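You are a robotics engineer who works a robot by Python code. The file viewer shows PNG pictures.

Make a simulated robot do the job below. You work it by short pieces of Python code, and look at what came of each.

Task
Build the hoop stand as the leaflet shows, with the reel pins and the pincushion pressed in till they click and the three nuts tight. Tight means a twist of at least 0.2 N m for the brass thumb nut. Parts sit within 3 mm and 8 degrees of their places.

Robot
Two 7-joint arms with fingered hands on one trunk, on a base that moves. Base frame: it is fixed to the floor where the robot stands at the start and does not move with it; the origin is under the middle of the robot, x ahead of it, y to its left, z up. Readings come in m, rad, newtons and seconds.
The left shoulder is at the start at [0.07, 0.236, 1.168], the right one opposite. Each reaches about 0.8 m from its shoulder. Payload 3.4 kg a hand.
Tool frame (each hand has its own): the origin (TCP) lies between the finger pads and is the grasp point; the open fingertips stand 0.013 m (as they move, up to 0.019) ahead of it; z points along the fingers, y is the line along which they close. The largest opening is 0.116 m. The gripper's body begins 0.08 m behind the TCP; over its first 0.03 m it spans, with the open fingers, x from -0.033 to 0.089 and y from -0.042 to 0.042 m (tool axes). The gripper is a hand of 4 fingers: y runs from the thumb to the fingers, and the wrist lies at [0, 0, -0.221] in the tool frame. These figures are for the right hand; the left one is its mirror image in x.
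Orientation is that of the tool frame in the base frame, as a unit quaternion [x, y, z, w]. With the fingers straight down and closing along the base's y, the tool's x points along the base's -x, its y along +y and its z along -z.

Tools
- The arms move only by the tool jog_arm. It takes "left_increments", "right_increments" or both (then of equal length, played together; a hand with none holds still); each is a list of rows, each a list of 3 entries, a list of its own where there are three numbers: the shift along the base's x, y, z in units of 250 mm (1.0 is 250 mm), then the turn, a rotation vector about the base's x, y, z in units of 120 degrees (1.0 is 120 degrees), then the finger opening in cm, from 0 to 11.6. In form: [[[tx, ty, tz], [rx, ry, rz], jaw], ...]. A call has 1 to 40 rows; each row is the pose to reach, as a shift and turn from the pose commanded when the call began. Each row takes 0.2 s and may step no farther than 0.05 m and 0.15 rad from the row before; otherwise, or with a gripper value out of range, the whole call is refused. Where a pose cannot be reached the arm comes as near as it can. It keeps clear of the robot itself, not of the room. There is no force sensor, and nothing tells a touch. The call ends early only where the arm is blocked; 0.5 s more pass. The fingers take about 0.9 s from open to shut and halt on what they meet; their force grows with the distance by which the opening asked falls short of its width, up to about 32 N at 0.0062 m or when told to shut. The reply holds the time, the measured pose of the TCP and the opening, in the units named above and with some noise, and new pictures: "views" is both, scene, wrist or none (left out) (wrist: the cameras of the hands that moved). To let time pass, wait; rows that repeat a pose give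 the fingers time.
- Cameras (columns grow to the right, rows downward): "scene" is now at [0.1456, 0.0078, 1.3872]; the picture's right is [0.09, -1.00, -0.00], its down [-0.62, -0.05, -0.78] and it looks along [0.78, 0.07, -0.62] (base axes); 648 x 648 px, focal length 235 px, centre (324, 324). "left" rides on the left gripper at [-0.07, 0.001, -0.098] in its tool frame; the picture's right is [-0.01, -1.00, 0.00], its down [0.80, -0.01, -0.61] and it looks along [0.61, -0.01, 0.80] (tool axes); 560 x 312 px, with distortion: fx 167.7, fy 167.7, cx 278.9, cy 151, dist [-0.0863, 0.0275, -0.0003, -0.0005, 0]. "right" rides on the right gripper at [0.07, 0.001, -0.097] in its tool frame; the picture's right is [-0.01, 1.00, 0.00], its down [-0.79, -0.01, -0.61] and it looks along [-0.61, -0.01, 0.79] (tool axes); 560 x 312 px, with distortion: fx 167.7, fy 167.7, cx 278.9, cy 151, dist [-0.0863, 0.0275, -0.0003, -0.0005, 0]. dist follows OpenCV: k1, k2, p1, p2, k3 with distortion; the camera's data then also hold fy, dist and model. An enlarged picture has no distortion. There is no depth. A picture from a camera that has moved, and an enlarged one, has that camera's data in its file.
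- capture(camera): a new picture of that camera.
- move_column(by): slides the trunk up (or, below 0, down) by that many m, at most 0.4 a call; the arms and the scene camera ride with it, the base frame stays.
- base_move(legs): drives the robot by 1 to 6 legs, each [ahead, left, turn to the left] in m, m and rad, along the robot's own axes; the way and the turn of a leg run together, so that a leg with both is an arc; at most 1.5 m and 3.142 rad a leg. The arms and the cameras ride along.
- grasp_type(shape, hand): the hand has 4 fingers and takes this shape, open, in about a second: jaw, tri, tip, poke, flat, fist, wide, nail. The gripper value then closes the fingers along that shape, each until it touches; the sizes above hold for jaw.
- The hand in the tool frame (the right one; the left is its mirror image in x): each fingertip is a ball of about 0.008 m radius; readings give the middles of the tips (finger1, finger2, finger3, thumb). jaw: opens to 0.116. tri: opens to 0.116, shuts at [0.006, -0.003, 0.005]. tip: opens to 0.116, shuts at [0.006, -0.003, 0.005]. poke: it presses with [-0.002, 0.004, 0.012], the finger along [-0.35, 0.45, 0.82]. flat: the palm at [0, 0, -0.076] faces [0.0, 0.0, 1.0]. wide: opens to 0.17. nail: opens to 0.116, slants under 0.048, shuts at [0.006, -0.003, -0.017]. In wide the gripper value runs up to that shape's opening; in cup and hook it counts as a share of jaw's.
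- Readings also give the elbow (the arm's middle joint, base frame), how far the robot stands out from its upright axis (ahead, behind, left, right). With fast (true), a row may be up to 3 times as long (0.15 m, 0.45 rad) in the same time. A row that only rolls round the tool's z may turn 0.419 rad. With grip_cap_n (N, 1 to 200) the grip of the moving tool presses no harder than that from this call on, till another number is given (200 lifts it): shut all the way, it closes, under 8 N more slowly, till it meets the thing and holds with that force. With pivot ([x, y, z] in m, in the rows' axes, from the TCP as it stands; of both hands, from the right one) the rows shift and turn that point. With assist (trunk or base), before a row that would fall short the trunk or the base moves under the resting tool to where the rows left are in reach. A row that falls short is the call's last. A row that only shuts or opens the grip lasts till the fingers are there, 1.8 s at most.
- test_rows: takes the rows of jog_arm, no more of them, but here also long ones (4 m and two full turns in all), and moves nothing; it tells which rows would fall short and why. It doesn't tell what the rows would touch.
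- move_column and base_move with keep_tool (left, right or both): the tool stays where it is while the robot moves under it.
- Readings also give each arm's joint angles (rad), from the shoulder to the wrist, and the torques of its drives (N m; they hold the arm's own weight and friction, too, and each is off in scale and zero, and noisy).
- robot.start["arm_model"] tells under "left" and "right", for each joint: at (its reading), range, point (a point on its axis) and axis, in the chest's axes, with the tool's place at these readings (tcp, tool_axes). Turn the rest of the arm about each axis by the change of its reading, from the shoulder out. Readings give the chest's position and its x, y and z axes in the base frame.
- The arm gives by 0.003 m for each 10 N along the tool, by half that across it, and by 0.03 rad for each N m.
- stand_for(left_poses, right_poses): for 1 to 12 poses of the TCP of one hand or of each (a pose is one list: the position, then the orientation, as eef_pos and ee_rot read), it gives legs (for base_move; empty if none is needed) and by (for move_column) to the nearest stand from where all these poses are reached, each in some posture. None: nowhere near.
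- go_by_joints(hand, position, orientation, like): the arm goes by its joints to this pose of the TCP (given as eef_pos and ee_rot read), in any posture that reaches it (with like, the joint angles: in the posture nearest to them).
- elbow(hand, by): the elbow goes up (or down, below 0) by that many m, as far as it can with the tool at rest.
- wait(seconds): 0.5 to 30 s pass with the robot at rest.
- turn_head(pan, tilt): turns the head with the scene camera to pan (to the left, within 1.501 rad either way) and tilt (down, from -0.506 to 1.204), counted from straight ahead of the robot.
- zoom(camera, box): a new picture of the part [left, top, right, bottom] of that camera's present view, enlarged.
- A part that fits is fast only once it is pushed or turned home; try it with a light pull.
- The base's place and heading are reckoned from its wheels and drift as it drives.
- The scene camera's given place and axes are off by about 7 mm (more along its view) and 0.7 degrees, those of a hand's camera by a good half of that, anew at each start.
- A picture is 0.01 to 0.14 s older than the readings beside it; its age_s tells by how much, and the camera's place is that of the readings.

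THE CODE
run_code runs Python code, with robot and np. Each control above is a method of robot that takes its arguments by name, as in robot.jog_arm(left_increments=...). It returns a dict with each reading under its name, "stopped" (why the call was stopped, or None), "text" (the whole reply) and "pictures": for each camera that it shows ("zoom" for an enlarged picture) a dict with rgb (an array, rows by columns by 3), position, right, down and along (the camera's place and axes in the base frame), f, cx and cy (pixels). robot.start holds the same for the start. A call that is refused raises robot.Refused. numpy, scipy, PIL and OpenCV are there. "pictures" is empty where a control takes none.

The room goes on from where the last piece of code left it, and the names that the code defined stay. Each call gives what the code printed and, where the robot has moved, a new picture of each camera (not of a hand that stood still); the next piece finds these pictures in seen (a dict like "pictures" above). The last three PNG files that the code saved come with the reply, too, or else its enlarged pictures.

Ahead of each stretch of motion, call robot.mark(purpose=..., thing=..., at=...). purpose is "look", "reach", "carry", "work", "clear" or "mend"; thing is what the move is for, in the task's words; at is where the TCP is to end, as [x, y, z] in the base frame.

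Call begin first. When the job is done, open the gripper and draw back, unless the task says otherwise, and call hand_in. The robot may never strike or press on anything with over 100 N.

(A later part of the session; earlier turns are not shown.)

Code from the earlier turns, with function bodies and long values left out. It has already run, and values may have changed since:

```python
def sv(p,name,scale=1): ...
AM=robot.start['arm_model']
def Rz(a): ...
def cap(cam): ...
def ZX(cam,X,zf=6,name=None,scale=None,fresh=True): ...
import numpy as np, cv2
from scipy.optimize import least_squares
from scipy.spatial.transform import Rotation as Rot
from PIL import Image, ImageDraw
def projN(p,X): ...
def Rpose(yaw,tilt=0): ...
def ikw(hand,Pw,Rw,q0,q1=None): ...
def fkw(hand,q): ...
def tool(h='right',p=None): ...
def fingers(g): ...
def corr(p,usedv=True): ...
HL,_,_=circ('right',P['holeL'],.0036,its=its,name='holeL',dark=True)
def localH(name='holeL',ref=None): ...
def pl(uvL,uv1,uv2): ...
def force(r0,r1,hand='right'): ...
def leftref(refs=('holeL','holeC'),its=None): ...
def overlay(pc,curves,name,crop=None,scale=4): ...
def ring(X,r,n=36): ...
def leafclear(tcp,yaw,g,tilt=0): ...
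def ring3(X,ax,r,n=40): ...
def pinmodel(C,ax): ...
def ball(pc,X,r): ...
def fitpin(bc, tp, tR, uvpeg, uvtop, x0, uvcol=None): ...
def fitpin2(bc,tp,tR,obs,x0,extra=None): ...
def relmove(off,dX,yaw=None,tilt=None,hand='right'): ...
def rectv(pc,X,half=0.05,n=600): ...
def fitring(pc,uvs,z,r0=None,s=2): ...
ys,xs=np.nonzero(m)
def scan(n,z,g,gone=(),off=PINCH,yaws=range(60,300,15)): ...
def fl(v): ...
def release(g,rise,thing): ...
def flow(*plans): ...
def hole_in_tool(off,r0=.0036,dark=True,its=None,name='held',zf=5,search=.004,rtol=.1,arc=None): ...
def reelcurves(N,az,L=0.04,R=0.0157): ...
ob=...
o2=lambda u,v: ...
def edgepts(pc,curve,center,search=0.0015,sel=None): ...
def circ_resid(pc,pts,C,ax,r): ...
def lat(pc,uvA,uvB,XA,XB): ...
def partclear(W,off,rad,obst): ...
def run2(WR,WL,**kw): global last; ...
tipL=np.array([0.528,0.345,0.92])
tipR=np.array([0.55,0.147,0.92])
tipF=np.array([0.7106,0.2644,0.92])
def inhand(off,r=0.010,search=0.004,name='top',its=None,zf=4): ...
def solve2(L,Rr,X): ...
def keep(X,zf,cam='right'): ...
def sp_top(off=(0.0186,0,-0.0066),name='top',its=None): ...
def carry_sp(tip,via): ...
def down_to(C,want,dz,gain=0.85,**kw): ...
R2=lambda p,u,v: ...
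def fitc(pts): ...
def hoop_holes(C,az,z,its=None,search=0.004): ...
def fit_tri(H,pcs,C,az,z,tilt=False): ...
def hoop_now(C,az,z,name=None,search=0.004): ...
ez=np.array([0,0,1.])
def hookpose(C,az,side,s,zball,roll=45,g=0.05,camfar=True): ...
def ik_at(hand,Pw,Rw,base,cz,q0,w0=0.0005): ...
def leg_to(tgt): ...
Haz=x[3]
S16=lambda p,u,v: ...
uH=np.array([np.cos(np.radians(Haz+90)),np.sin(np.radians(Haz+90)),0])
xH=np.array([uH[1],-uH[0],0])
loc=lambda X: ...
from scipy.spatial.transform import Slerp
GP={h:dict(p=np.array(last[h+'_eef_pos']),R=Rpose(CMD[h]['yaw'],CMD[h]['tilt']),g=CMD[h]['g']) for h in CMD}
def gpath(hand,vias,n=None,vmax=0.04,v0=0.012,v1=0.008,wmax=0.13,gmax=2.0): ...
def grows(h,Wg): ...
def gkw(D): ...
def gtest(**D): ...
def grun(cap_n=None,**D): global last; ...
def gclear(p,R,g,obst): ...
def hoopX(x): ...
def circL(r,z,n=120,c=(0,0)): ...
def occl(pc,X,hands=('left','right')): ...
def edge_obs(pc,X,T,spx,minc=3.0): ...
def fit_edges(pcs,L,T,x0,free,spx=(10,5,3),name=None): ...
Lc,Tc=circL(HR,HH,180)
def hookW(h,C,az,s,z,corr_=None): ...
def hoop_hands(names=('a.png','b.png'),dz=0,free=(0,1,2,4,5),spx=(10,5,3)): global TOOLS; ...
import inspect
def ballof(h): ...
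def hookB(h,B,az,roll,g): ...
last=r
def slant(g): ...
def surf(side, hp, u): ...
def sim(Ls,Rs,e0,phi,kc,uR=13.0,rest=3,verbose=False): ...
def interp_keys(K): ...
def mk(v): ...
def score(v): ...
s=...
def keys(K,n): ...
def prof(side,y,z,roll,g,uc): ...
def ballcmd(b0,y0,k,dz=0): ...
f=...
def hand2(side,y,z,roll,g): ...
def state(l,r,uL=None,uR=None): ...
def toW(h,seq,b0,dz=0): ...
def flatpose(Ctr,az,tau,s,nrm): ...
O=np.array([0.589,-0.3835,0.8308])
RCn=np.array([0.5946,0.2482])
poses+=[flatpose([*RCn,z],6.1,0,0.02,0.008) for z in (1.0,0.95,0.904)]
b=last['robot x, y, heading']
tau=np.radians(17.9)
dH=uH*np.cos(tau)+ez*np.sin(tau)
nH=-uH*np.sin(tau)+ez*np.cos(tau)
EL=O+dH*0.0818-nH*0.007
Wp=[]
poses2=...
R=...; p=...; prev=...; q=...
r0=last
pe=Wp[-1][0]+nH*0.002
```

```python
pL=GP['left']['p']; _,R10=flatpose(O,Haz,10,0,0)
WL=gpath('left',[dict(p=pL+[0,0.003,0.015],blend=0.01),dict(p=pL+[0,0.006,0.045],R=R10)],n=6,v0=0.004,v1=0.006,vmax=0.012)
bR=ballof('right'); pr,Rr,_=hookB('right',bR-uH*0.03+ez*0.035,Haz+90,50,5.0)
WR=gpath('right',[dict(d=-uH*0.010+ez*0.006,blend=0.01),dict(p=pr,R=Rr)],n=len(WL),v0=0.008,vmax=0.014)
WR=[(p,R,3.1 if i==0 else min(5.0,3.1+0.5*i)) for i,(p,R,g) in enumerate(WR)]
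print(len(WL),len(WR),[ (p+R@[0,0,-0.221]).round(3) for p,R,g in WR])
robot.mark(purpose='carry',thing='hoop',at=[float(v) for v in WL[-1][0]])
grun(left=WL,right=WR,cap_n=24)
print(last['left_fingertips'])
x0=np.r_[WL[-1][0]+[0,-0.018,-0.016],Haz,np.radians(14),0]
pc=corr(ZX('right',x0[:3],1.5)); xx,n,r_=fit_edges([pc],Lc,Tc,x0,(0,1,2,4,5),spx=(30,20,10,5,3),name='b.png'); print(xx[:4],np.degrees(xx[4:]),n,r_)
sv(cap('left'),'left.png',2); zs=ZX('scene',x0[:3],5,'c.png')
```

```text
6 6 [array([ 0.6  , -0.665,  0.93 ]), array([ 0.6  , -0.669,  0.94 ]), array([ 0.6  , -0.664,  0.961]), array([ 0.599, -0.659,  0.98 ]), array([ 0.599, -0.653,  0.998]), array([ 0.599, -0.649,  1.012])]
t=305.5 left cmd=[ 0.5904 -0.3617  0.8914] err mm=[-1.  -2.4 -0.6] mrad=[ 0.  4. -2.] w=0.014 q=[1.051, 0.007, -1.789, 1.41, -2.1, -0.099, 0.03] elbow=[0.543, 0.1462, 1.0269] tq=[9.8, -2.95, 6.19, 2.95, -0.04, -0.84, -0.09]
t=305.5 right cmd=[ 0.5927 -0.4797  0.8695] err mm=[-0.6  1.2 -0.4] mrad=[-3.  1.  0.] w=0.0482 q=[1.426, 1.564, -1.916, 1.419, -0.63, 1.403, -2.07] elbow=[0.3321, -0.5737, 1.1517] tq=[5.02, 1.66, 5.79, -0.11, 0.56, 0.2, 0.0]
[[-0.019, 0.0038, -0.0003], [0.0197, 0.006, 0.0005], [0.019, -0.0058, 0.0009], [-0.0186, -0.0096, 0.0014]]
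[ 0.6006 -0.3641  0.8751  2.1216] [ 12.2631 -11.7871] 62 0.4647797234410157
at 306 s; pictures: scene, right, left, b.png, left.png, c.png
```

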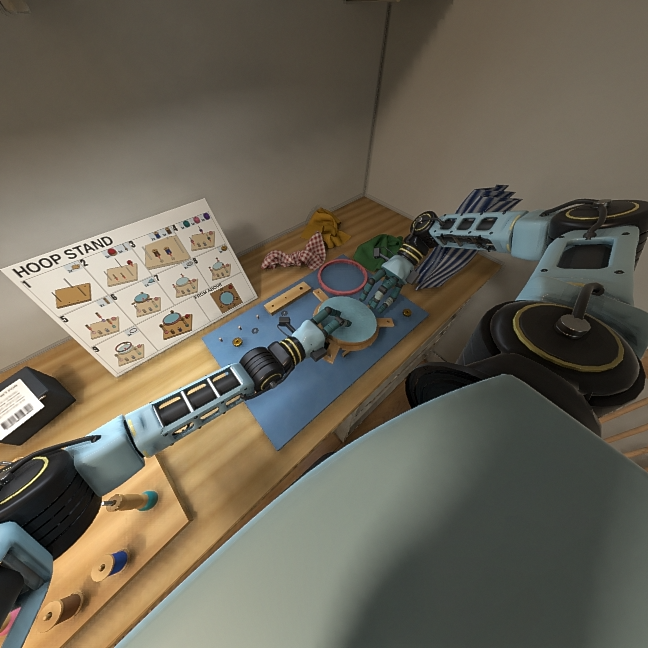

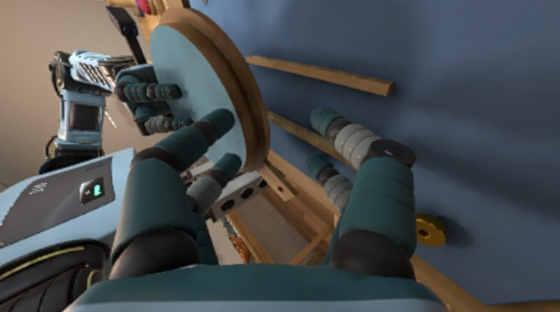

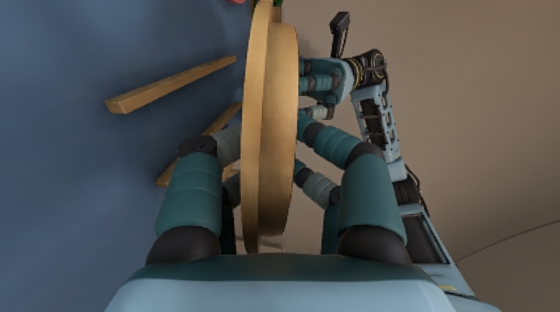

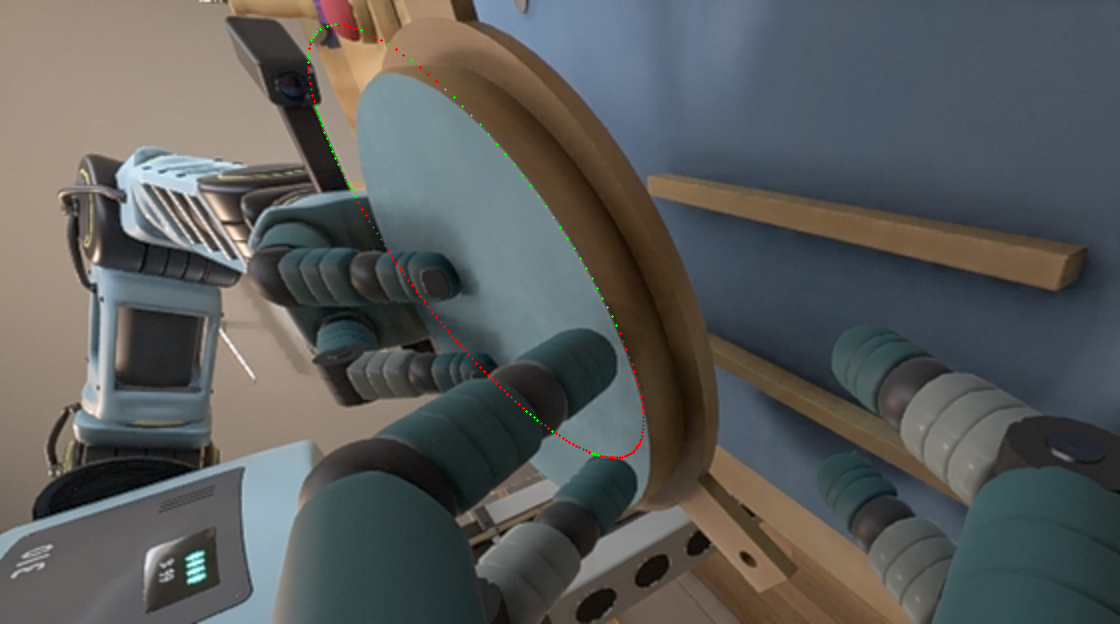

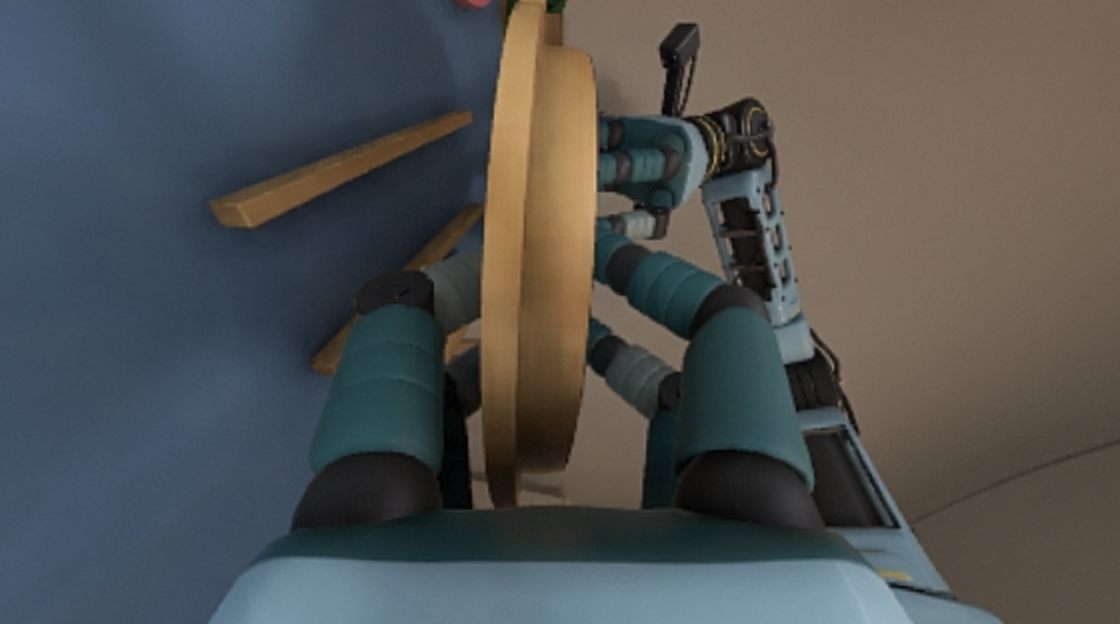

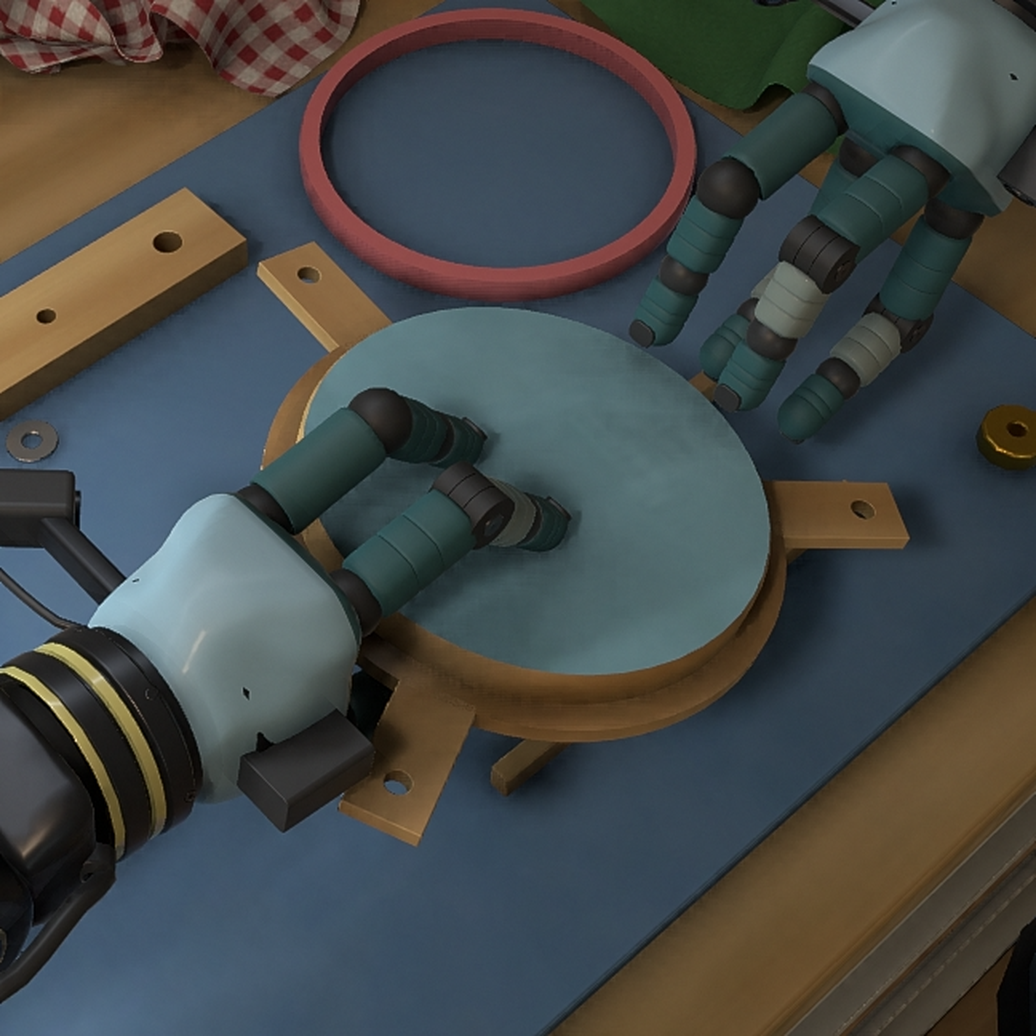

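```python
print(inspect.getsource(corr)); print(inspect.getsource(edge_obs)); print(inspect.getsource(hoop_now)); print(Lc[:2], np.hypot(*Lc[0,:2]))
HL=np.array([[0.115*np.cos(a),0.115*np.sin(a),0] for a in np.radians([0,120,240])])
ps=corr(zs); uvs=np.array([(309,275),(398,783),(862,510)])/1.6
def f(x): return np.r_[(projN(ps,hoopX(x)(HL))-uvs).ravel(),(projN(pc,hoopX(x)(HL[2:]))-np.array([[747,558]])/2).ravel()]
s=least_squares(f,x0,x_scale=[.001,.001,.001,.5,.01,.01]); print(s.x[:4],np.degrees(s.x[4:]),s.fun.round(1))
xx,n,r_=fit_edges([pc],Lc,Tc,s.x,(0,1,2,4,5),spx=(10,5,3),name='b.png'); print('right',xx[:4],np.degrees(xx[4:]),n,r_)
xs,n,r_=fit_edges([ps],Lc,Tc,s.x,(0,1,2,4,5),spx=(10,5,3),name='c.png'); print('scene',xs[:4],np.degrees(xs[4:]),n,r_)
```

```text
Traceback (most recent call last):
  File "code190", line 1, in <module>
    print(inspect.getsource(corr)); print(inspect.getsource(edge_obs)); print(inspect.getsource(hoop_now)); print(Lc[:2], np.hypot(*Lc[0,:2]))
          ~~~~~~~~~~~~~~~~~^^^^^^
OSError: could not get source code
at 306 s; pictures: none, as the robot has not moved
```

```python
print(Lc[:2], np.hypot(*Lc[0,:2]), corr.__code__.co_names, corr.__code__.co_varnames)
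HL=np.array([[0.115*np.cos(a),0.115*np.sin(a),0] for a in np.radians([0,120,240])])
ps=corr(zs); uvs=np.array([(309,275),(398,783),(862,510)])/1.6
def f(x): return np.r_[(projN(ps,hoopX(x)(HL))-uvs).ravel(),(projN(pc,hoopX(x)(HL[2:]))-np.array([[747,558]])/2).ravel()]
s=least_squares(f,x0,x_scale=[.001,.001,.001,.5,.01,.01]); print(s.x[:4],np.degrees(s.x[4:]),s.fun.round(1))
xx,n,r_=fit_edges([pc],Lc,Tc,s.x,(0,1,2,4,5),spx=(10,5,3),name='b.png'); print('right',xx[:4],np.degrees(xx[4:]),n,r_)
xs,n,r_=fit_edges([ps],Lc,Tc,s.x,(0,1,2,4,5),spx=(10,5,3),name='c.png'); print('scene',xs[:4],np.degrees(xs[4:]),n,r_)
```

```text
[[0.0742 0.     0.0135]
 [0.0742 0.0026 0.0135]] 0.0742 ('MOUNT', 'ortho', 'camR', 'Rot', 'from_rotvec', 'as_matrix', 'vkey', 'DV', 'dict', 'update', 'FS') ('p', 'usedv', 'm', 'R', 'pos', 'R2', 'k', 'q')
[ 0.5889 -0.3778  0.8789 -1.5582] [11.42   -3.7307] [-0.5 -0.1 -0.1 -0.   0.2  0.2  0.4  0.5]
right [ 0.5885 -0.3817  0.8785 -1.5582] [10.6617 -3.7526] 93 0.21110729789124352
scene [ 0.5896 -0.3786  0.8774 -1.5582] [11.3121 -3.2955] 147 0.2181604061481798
at 306 s; pictures: b.png, c.png
```

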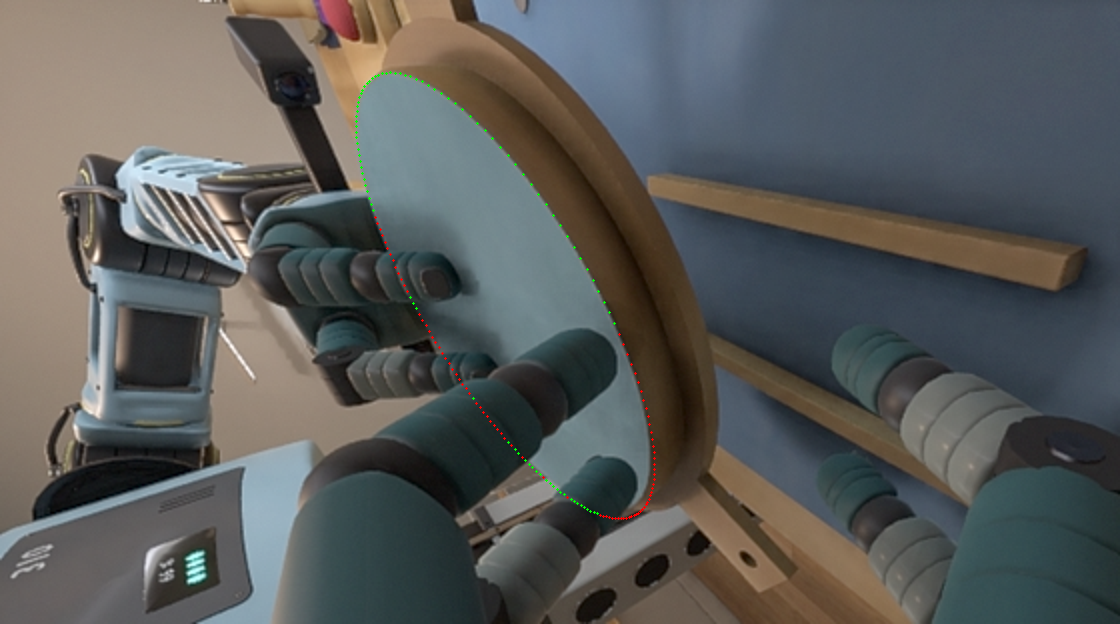

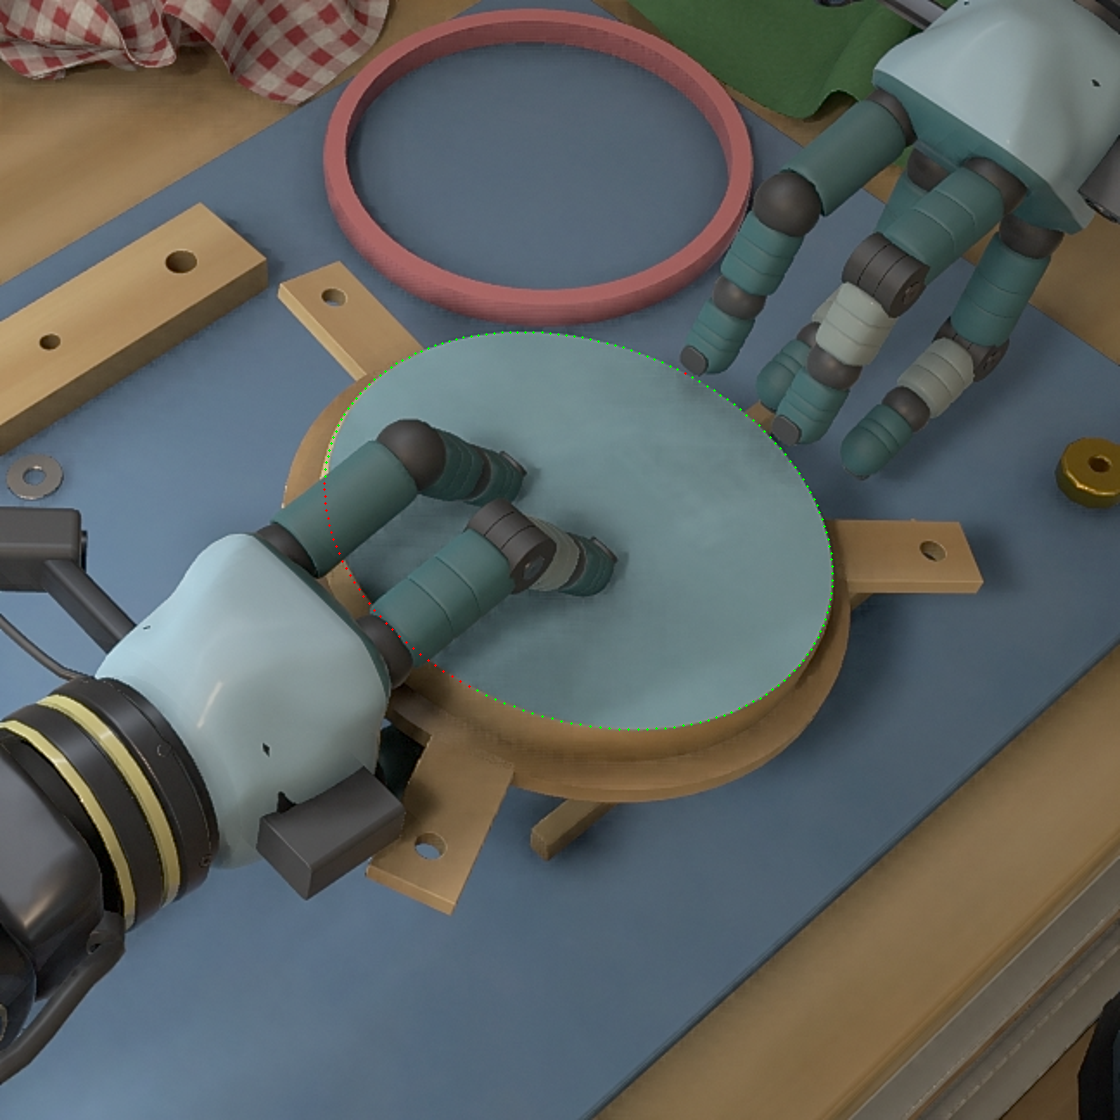

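```python
def hoopM(x): return np.array(x[:3]),Rot.from_rotvec([x[4],x[5],0]).as_matrix()@Rz(np.radians(x[3]))
def toolavg(h,n=6):
    T=[tool(h) for _ in range(n)]; return np.mean([t[0] for t in T],0),Rot.from_matrix([t[1] for t in T]).mean().as_matrix()
xh=np.r_[0.5889,-0.3795,0.8785,-1.56,np.radians(11.2),np.radians(-3.6)]
tp,tR=toolavg('left'); hp,hR=hoopM(xh); Th=(tR.T@(hp-tp),tR.T@hR); print(Th[0],np.degrees(Rot.from_matrix(Th[1]).as_rotvec()))
def toolfor(C,az,tx=0):
    hp,hR=hoopM(np.r_[C,az,np.radians(tx),0]); R=hR@Th[1].T; return dict(p=hp-R@Th[0],R=R)
WL=gpath('left',[dict(**toolfor([0.589,-0.335,0.905],-1.5,9),blend=0.02),dict(**toolfor([0.59,-0.22,1.0],0,1),blend=0.06),dict(**toolfor([*RCn,1.0],6.1),blend=0.045),toolfor([*RCn,0.945],6.1)],v0=0.008,v1=0.005)
print(len(WL))
print(Rpose(295,20).round(2))
Rv=Rpose(295,20)
WR=gpath('right',[dict(d=[0,0,0.05],blend=0.03),dict(p=np.array([0.62,-0.40,0.98]),blend=0.05),dict(p=np.array([0.70,-0.12,1.0]),R=Rv,g=9)],n=len(WL)-3,v0=0.008)
WR=[(p,R,5.0 if i<8 else min(9,5+0.5*(i-7))) for i,(p,R,g) in enumerate(WR)]
gtest(left=WL,right=WR)
# clearances: right hand to hoop, left hand/hoop to rods
a=np.linspace(0,2*np.pi,40); HP=np.vstack([np.c_[r_*np.cos(a),r_*np.sin(a),0*a+z] for r_,z in ((0.084,-0.007),(0.074,0.0135),(0.04,0.0135))]+[HL*1.11+[0,0,-0.007],HL*0.9+[0,0,-0.007]])
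q=np.array(last['left_joint angles'])
for i,(p,R,g) in enumerate(WL):
    X=(p+R@Th[0])+HP@(R@Th[1]).T; pr,Rr,gr=WR[min(i,len(WR)-1)]; F=fingers(gr/100); Wd=pr+F[:,:3]@Rr.T
    d=(np.linalg.norm(X[:,None]-Wd[None],axis=2)-F[:,3]).min()
    q,e=ikw('left',p,R,q); pts=fkw('left',q)[2]
    print(i,p.round(3),'rh-hoop',round(d*1000),'rods',gclear(p,R,0.002,ob),'hoop low',X[:,2].min().round(3),'elbow',pts[3].round(3),q.round(1))
```

```text
[0.0011 0.0094 0.0173] [  -8.1351  125.319  -127.9534]
21
[[-0.4   0.91 -0.14]
 [ 0.85  0.42  0.31]
 [ 0.34  0.   -0.94]]
left hand would fall short: row 13, 14, 15, 16, 17, 18, 19, 20, 21 (row 13: joint 3, 5 at its end (1 is at the shoulder); short by 0.021 m and 0.0 rad; another posture of the arm reaches the last pose; with assist the robot looks for a place from which the rows are in reach)
left fingertips at the last pose, as now bent (base frame): [[0.611, 0.268, 0.949], [0.573, 0.261, 0.95], [0.574, 0.261, 0.962], [0.612, 0.267, 0.962]]
right fingertips at the last pose, as now bent (base frame): [[0.722, -0.089, 1.001], [0.737, -0.121, 0.988], [0.677, -0.149, 0.988], [0.664, -0.117, 1.001]]
0 [ 0.59  -0.351  0.898] rh-hoop 14 rods 224 hoop low 0.856 elbow [0.546 0.155 1.031] [ 1.1  0.  -1.8  1.5 -2.1 -0.1  0.1]
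1 [ 0.59  -0.331  0.91 ] rh-hoop 34 rods 205 hoop low 0.872 elbow [0.548 0.177 1.034] [ 1.1  0.1 -1.8  1.5 -2.1 -0.1  0.1]
2 [ 0.59  -0.304  0.929] rh-hoop 46 rods 179 hoop low 0.895 elbow [0.548 0.207 1.039] [ 1.1  0.2 -1.8  1.7 -2.1 -0.1  0.1]
3 [ 0.59  -0.273  0.953] rh-hoop 43 rods 151 hoop low 0.924 elbow [0.545 0.24  1.047] [ 1.1  0.4 -1.7  1.8 -2.1 -0.1  0.1]
4 [ 0.591 -0.242  0.978] rh-hoop 37 rods 126 hoop low 0.954 elbow [0.54  0.272 1.062] [ 1.2  0.5 -1.7  1.9 -2.1 -0.2  0.1]
5 [ 0.591 -0.207  0.997] rh-hoop 45 rods 101 hoop low 0.977 elbow [0.533 0.304 1.084] [ 1.2  0.6 -1.8  2.  -2.1 -0.2  0.1]
6 [ 0.591 -0.169  1.007] rh-hoop 68 rods 74 hoop low 0.989 elbow [0.519 0.334 1.107] [ 1.3  0.7 -1.9  2.1 -2.1 -0.3  0.2]
7 [ 0.591 -0.129  1.009] rh-hoop 90 rods 51 hoop low 0.991 elbow [0.501 0.362 1.129] [ 1.4  0.9 -2.   2.2 -2.2 -0.4  0.3]
8 [ 0.591 -0.089  1.009] rh-hoop 108 rods 37 hoop low 0.992 elbow [0.477 0.385 1.148] [ 1.5  1.  -2.1  2.2 -2.4 -0.5  0.4]
9 [ 0.592 -0.049  1.009] rh-hoop 128 rods 35 hoop low 0.992 elbow [0.449 0.405 1.16 ] [ 1.6  1.1 -2.2  2.2 -2.5 -0.6  0.6]
10 [ 0.592 -0.009  1.009] rh-hoop 148 rods 37 hoop low 0.992 elbow [0.417 0.422 1.166] [ 1.7  1.2 -2.3  2.2 -2.7 -0.7  0.7]
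11 [0.592 0.031 1.009] rh-hoop 167 rods 37 hoop low 0.992 elbow [0.382 0.434 1.164] [ 1.8  1.4 -2.4  2.2 -2.8 -0.8  0.8]
12 [0.592 0.071 1.009] rh-hoop 184 rods 40 hoop low 0.992 elbow [0.368 0.438 1.166] [ 1.9  1.4 -2.6  2.1 -2.9 -0.9  0.9]
13 [0.593 0.11  1.009] rh-hoop 203 rods 39 hoop low 0.992 elbow [0.364 0.439 1.163] [ 1.9  1.4 -2.6  2.  -2.9 -1.   0.9]
14 [0.593 0.15  1.009] rh-hoop 224 rods 38 hoop low 0.993 elbow [0.361 0.439 1.16 ] [ 1.9  1.5 -2.6  1.9 -2.9 -1.2  0.9]
15 [0.593 0.19  1.009] rh-hoop 246 rods 40 hoop low 0.993 elbow [0.359 0.439 1.159] [ 1.9  1.5 -2.6  1.7 -2.9 -1.3  0.9]
16 [0.593 0.228 1.009] rh-hoop 269 rods 42 hoop low 0.993 elbow [0.359 0.439 1.158] [ 1.9  1.5 -2.6  1.6 -2.9 -1.5  0.9]
17 [0.593 0.257 1.   ] rh-hoop 286 rods 36 hoop low 0.984 elbow [0.359 0.439 1.157] [ 1.8  1.5 -2.6  1.5 -2.9 -1.6  0.9]
18 [0.593 0.266 0.979] rh-hoop 285 rods 21 hoop low 0.963 elbow [0.362 0.439 1.155] [ 1.8  1.4 -2.6  1.4 -2.9 -1.6  0.9]
19 [0.593 0.266 0.963] rh-hoop 278 rods 10 hoop low 0.947 elbow [0.364 0.438 1.153] [ 1.7  1.4 -2.6  1.4 -2.9 -1.6  0.8]
20 [0.593 0.266 0.954] rh-hoop 273 rods 4 hoop low 0.938 elbow [0.365 0.438 1.152] [ 1.7  1.4 -2.6  1.4 -2.9 -1.6  0.8]
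at 306 s; pictures: scene
```

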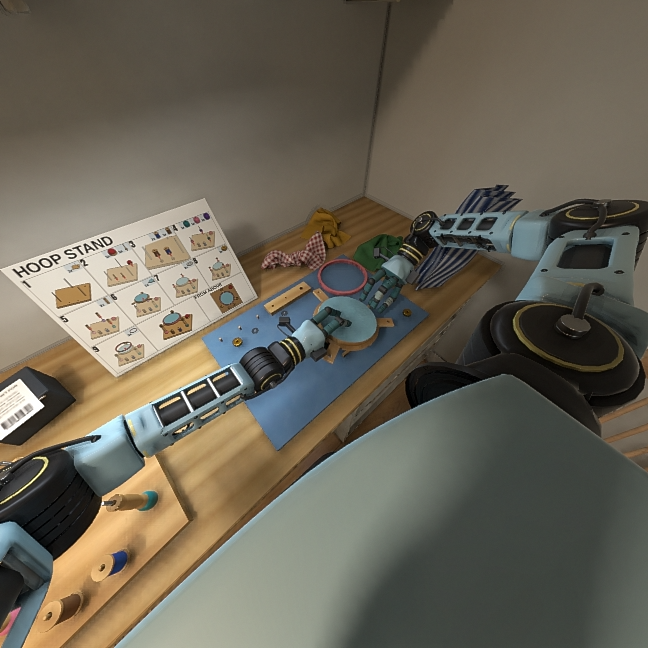

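```python
rg=np.array(AM['left']['range'])
def armclear(pts):
    segs=[(pts[2],pts[3],0.07),(pts[3],pts[3],0.075),(pts[4],pts[5],0.055),(pts[3],pts[4],0.06)]; m=1
    for A,B,rad in segs:
        Pn=A+(B-A)*np.linspace(0,1,10)[:,None]
        for x,y,r,top in ob.values(): m=min(m,(np.hypot(np.hypot(Pn[:,0]-x,Pn[:,1]-y),np.clip(Pn[:,2]-top,0,None))-rad).min())
    return m
def trypath(t1,t2,t3,zc,verbose=False):
    W=gpath('left',[dict(**toolfor([0.589,-0.34,0.91],-1.5,t1),blend=0.02),dict(**toolfor([0.59,-0.24,zc],0,t2),blend=0.06),dict(**toolfor([0.592,0.0,zc],3,t3),blend=0.06),dict(**toolfor([*RCn,1.0],6.1),blend=0.045),toolfor([*RCn,0.945],6.1)],v0=0.008,v1=0.005)
    q=np.array(last['left_joint angles']); mm=9; mc=1; dq=0; prev=(GP['left']['p'],GP['left']['R'])
    for p,R,g in W:
        q0=q
        for t in (0.25,0.5,0.75,1):
            q,e=ikw('left',prev[0]+(p-prev[0])*t,Slerp([0,1],Rot.from_matrix([prev[1],R]))(t).as_matrix(),q)
        prev=(p,R); pts=fkw('left',q)[2]; mm=min(mm,np.minimum(q-rg[:,0],rg[:,1]-q).min()); mc=min(mc,armclear(pts)); dq=max(dq,np.abs(q-q0).max())
        if verbose: print(p.round(3),q.round(2),pts[3].round(3),round(armclear(pts),3),'hoop low',((p+R@Th[0])+HP@(R@Th[1]).T)[:,2].min().round(3))
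    return W,round(mm,2),round(mc,3),round(dq,2),q.round(2)
for a_ in [(13,15,10,1.01),(15,20,12,1.02),(15,22,18,1.03),(15,25,15,1.03),(12,12,8,1.02)]:
    o=trypath(*a_); print(a_,o[1:]); gtest(left=o[0])
```

```text
(13, 15, 10, 1.01) (np.float64(0.19), np.float64(0.037), np.float64(0.55), array([ 0.34,  1.57, -1.06,  1.53,  0.12,  1.5 , -2.22]))
every row is in reach
left fingertips at the last pose, as now bent (base frame): [[0.611, 0.268, 0.949], [0.573, 0.261, 0.95], [0.574, 0.261, 0.962], [0.612, 0.267, 0.962]]
(15, 20, 12, 1.02) (np.float64(0.16), np.float64(0.037), np.float64(0.36), array([ 0.48,  1.57, -1.2 ,  1.53,  0.12,  1.5 , -2.22]))
every row is in reach
left fingertips at the last pose, as now bent (base frame): [[0.611, 0.268, 0.949], [0.573, 0.261, 0.95], [0.574, 0.261, 0.962], [0.612, 0.267, 0.962]]
(15, 22, 18, 1.03) (np.float64(0.13), np.float64(0.037), np.float64(0.3), array([ 0.72,  1.57, -1.44,  1.53,  0.12,  1.5 , -2.22]))
every row is in reach
left fingertips at the last pose, as now bent (base frame): [[0.611, 0.268, 0.949], [0.573, 0.261, 0.95], [0.574, 0.261, 0.962], [0.612, 0.267, 0.962]]
(15, 25, 15, 1.03) (np.float64(0.14), np.float64(0.037), np.float64(0.33), array([ 0.63,  1.57, -1.35,  1.53,  0.12,  1.5 , -2.22]))
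every row is in reach
left fingertips at the last pose, as now bent (base frame): [[0.611, 0.268, 0.949], [0.573, 0.261, 0.95], [0.574, 0.261, 0.962], [0.612, 0.267, 0.962]]
(12, 12, 8, 1.02) (np.float64(0.0), np.float64(0.037), np.float64(0.38), array([ 1.71,  1.43, -2.57,  1.43, -2.86, -1.58,  0.81]))
every row is in reach
left fingertips at the last pose, as now bent (base frame): [[0.611, 0.268, 0.949], [0.573, 0.261, 0.95], [0.574, 0.261, 0.962], [0.612, 0.267, 0.962]]
at 306 s; pictures: scene
```

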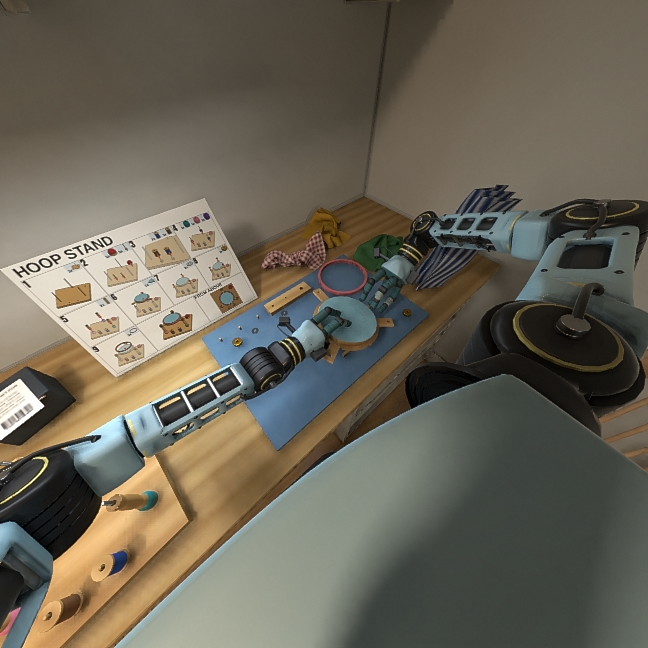

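```python
WL=trypath(15,20,12,1.02,True)[0]
WR=gpath('right',[dict(d=[0,-0.004,0.06],blend=0.03),dict(p=np.array([0.62,-0.42,1.0]),blend=0.05),dict(p=np.array([0.70,-0.12,1.0]),R=Rv,g=9)],n=len(WL)-1,v0=0.008)
WR=[(p,R,5.0 if i<8 else min(9,5+0.5*(i-7))) for i,(p,R,g) in enumerate(WR)]
dm=[]
for i,(p,R,g) in enumerate(WL):
    X=(p+R@Th[0])+HP@(R@Th[1]).T; pr,Rr,gr=WR[min(i,len(WR)-1)]; F=fingers(gr/100); Wd=pr+F[:,:3]@Rr.T
    dm.append(round((np.linalg.norm(X[:,None]-Wd[None],axis=2)-F[:,3]).min()*1000))
print(dm)
tx=robot.test_rows(**gkw(dict(left=WL,right=WR)))['text']; print(tx[:200])
assert min(dm)>10 and tx.startswith('every row')
robot.mark(purpose='look',thing='rods',at=[float(v) for v in GP['left']['p']])
last=robot.turn_head(pan=0.65,tilt=0.8)
robot.mark(purpose='carry',thing='hoop',at=[float(v) for v in WL[-1][0]])
grun(left=WL,right=WR)
print(last['left_fingertips'],last['chest position'])
zs=ZX('scene',[*RCn,0.93],3.5,'c.png'); zr=ZX('right',[*RCn,0.93],3,'b.png')
```

```text
[ 0.59  -0.352  0.9  ] [ 1.07  0.05 -1.77  1.46 -2.09 -0.06  0.04] [0.546 0.154 1.031] 0.037 hoop low 0.854
[ 0.59  -0.336  0.914] [ 1.08  0.12 -1.72  1.57 -2.08  0.03  0.05] [0.548 0.175 1.034] 0.04 hoop low 0.867
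[ 0.59  -0.313  0.937] [ 1.08  0.22 -1.65  1.71 -2.09  0.15  0.08] [0.548 0.2   1.038] 0.043 hoop low 0.887
[ 0.59  -0.288  0.966] [ 1.11  0.32 -1.58  1.85 -2.1   0.25  0.13] [0.548 0.228 1.048] 0.056 hoop low 0.913
[ 0.591 -0.262  0.995] [ 1.16  0.41 -1.54  1.98 -2.07  0.32  0.16] [0.549 0.253 1.065] 0.079 hoop low 0.94
[ 0.591 -0.231  1.019] [ 1.24  0.53 -1.53  2.09 -1.98  0.35  0.16] [0.546 0.282 1.088] 0.105 hoop low 0.961
[ 0.591 -0.194  1.032] [ 1.29  0.67 -1.54  2.19 -1.85  0.32  0.07] [0.531 0.317 1.105] 0.112 hoop low 0.975
[ 0.591 -0.155  1.034] [ 1.29  0.84 -1.55  2.26 -1.59  0.27 -0.2 ] [0.505 0.353 1.112] 0.118 hoop low 0.98
[ 0.591 -0.116  1.034] [ 1.15  0.99 -1.42  2.31 -1.29  0.32 -0.56] [0.468 0.383 1.101] 0.117 hoop low 0.982
[ 0.591 -0.077  1.033] [ 0.97  1.14 -1.25  2.34 -1.02  0.39 -0.88] [0.429 0.406 1.096] 0.111 hoop low 0.984
[ 0.592 -0.038  1.033] [ 0.79  1.27 -1.09  2.35 -0.75  0.47 -1.17] [0.392 0.423 1.104] 0.11 hoop low 0.986
[0.592 0.001 1.032] [ 0.66  1.41 -0.98  2.33 -0.46  0.55 -1.46] [0.362 0.436 1.125] 0.116 hoop low 0.988
[0.592 0.04  1.03 ] [ 0.6   1.54 -0.96  2.29 -0.21  0.67 -1.72] [0.34  0.442 1.151] 0.114 hoop low 0.989
[0.592 0.079 1.026] [ 0.58  1.64 -1.    2.22 -0.05  0.81 -1.9 ] [0.324 0.444 1.172] 0.095 hoop low 0.99
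[0.593 0.118 1.023] [ 0.57  1.7  -1.05  2.14  0.04  0.95 -2.01] [0.315 0.444 1.185] 0.076 hoop low 0.991
[0.593 0.157 1.019] [ 0.56  1.73 -1.09  2.03  0.1   1.1  -2.07] [0.309 0.443 1.192] 0.069 hoop low 0.991
[0.593 0.196 1.016] [ 0.55  1.74 -1.12  1.91  0.13  1.24 -2.11] [0.308 0.443 1.193] 0.074 hoop low 0.992
[0.593 0.232 1.012] [ 0.53  1.73 -1.15  1.78  0.15  1.37 -2.13] [0.31  0.444 1.189] 0.09 hoop low 0.992
[0.593 0.259 0.999] [ 0.52  1.68 -1.17  1.66  0.16  1.47 -2.15] [0.316 0.444 1.178] 0.1 hoop low 0.983
[0.593 0.266 0.978] [ 0.5   1.63 -1.19  1.59  0.14  1.49 -2.18] [0.323 0.444 1.164] 0.097 hoop low 0.962
[0.593 0.266 0.962] [ 0.49  1.59 -1.2   1.55  0.13  1.5  -2.21] [0.328 0.443 1.154] 0.092 hoop low 0.946
[0.593 0.266 0.954] [ 0.48  1.57 -1.2   1.53  0.12  1.5  -2.22] [0.33  0.443 1.149] 0.09 hoop low 0.938
[14, 34, 54, 58, 56, 56, 79, 100, 117, 133, 150, 168, 183, 198, 215, 234, 255, 276, 288, 285, 278, 273]
every row is in reach
left fingertips at the last pose, as now bent (base frame): [[0.611, 0.268, 0.949], [0.573, 0.261, 0.95], [0.574, 0.261, 0.962], [0.612, 0.267, 0.962]]
right fingertips at the la
t=313.2 left cmd=[0.5935 0.2657 0.954 ] err mm=[-0.8 -0.4 -0.7] mrad=[ 2.  2. -4.] w=0.0138 q=[0.452, 1.592, -1.176, 1.559, 0.129, 1.494, -2.227] elbow=[0.3262, 0.4447, 1.1499] tq=[4.57, 9.94, 5.74, 0.17, 0.74, 0.58, -0.16]
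t=313.2 right cmd=[ 0.7  -0.12  1.  ] err mm=[ 1.3  1.  -1.9] mrad=[ 3. -2.  1.] w=0.0928 q=[1.698, 0.609, -1.604, 1.634, -1.171, 1.408, -2.574] elbow=[0.5478, -0.4347, 1.191] tq=[11.57, -0.07, 6.71, -0.68, 0.28, -0.08, 0.03]
[[-0.0184, 0.0029, -0.0009], [0.0197, 0.006, 0.0005], [0.019, -0.0058, 0.0009], [-0.0178, -0.0103, 0.0022]] [0.242, -0.0638, 1.1642]
at 313 s; pictures: scene, right, left, c.png, b.png
```

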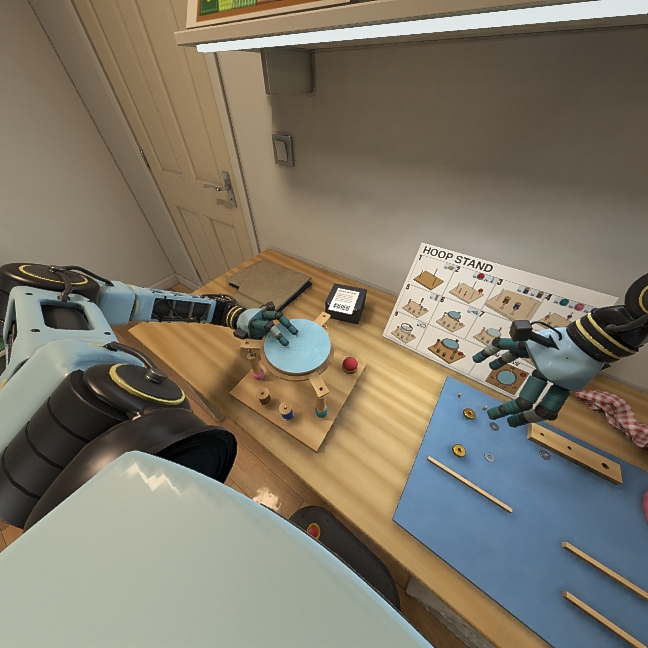

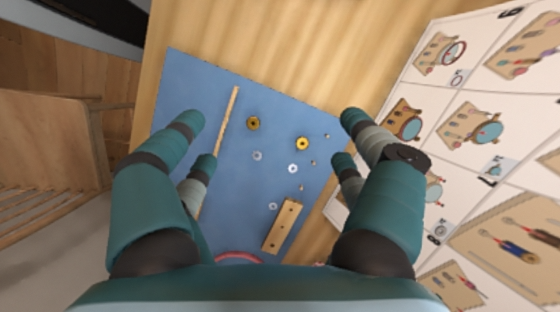

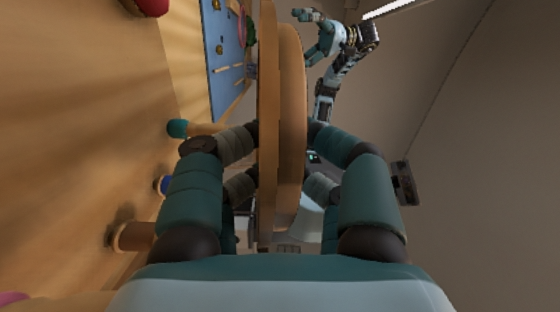

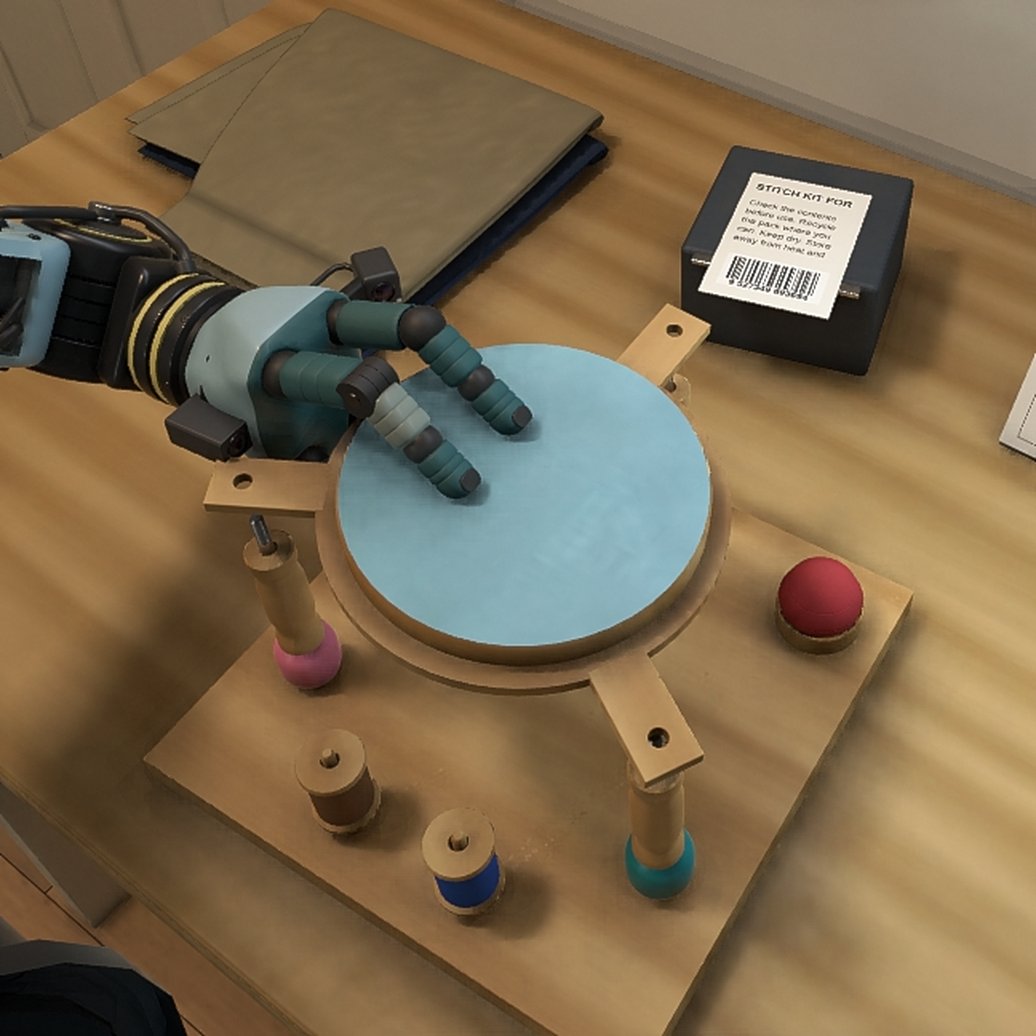

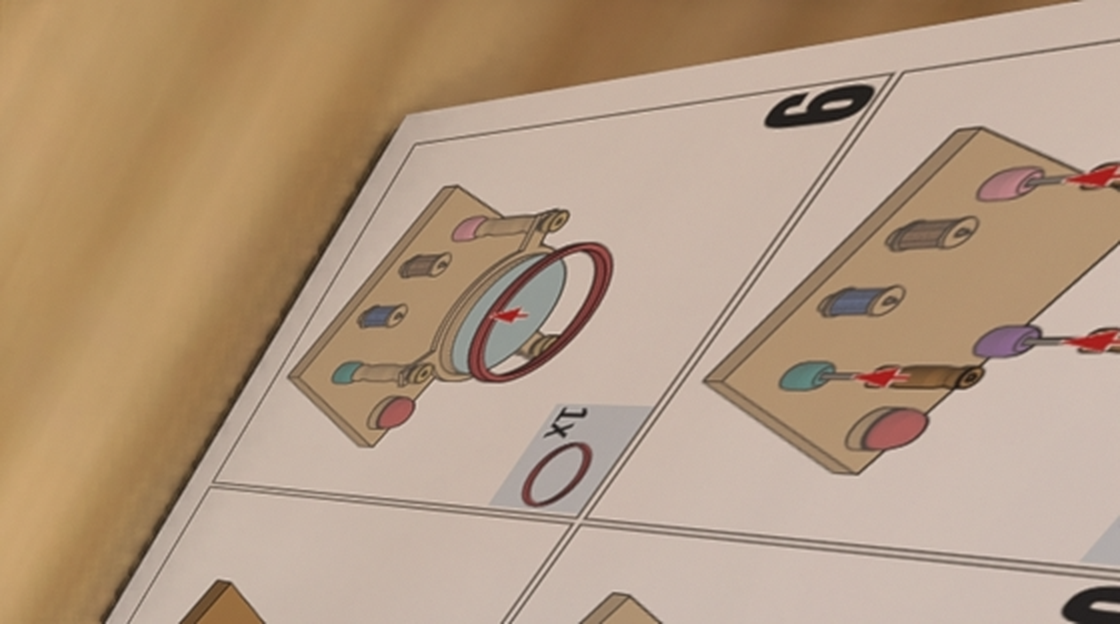

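```python
def holezoom(cam,Xs,zf,name,sc=None):
    ims=[];pcs=[]
    for X in Xs:
        z=ZX(cam,X,zf); pcs.append(corr(z)); im=Image.fromarray(np.asarray(z['rgb']).astype(np.uint8)); ims.append(im)
    S=Image.new('RGB',(sum(i.width for i in ims),ims[0].height)); x=0
    for i in ims: S.paste(i,(x,0)); x+=i.width
    S.save(name); return pcs
tips=np.array([tipF,tipL,tipR]); print(tips)
tips3=np.c_[tips[:,:2]+[-0.002,-0.003],[0.92]*3]
pz=holezoom('scene',tips3+[0,0,0.005],18,'a.png')
zl=ZX('left',tips3[2],6,'b.png')
print([ (p['position'].round(4),round(p['f'])) for p in pz])
```

```text
[[0.7106 0.2644 0.92  ]
 [0.528  0.345  0.92  ]
 [0.55   0.147  0.92  ]]
[(array([ 0.3637, -0.0091,  1.3643]), 3764), (array([ 0.3637, -0.0091,  1.3643]), 3764), (array([ 0.3637, -0.0091,  1.3643]), 3764)]
at 313 s; pictures: a.png, b.png
```

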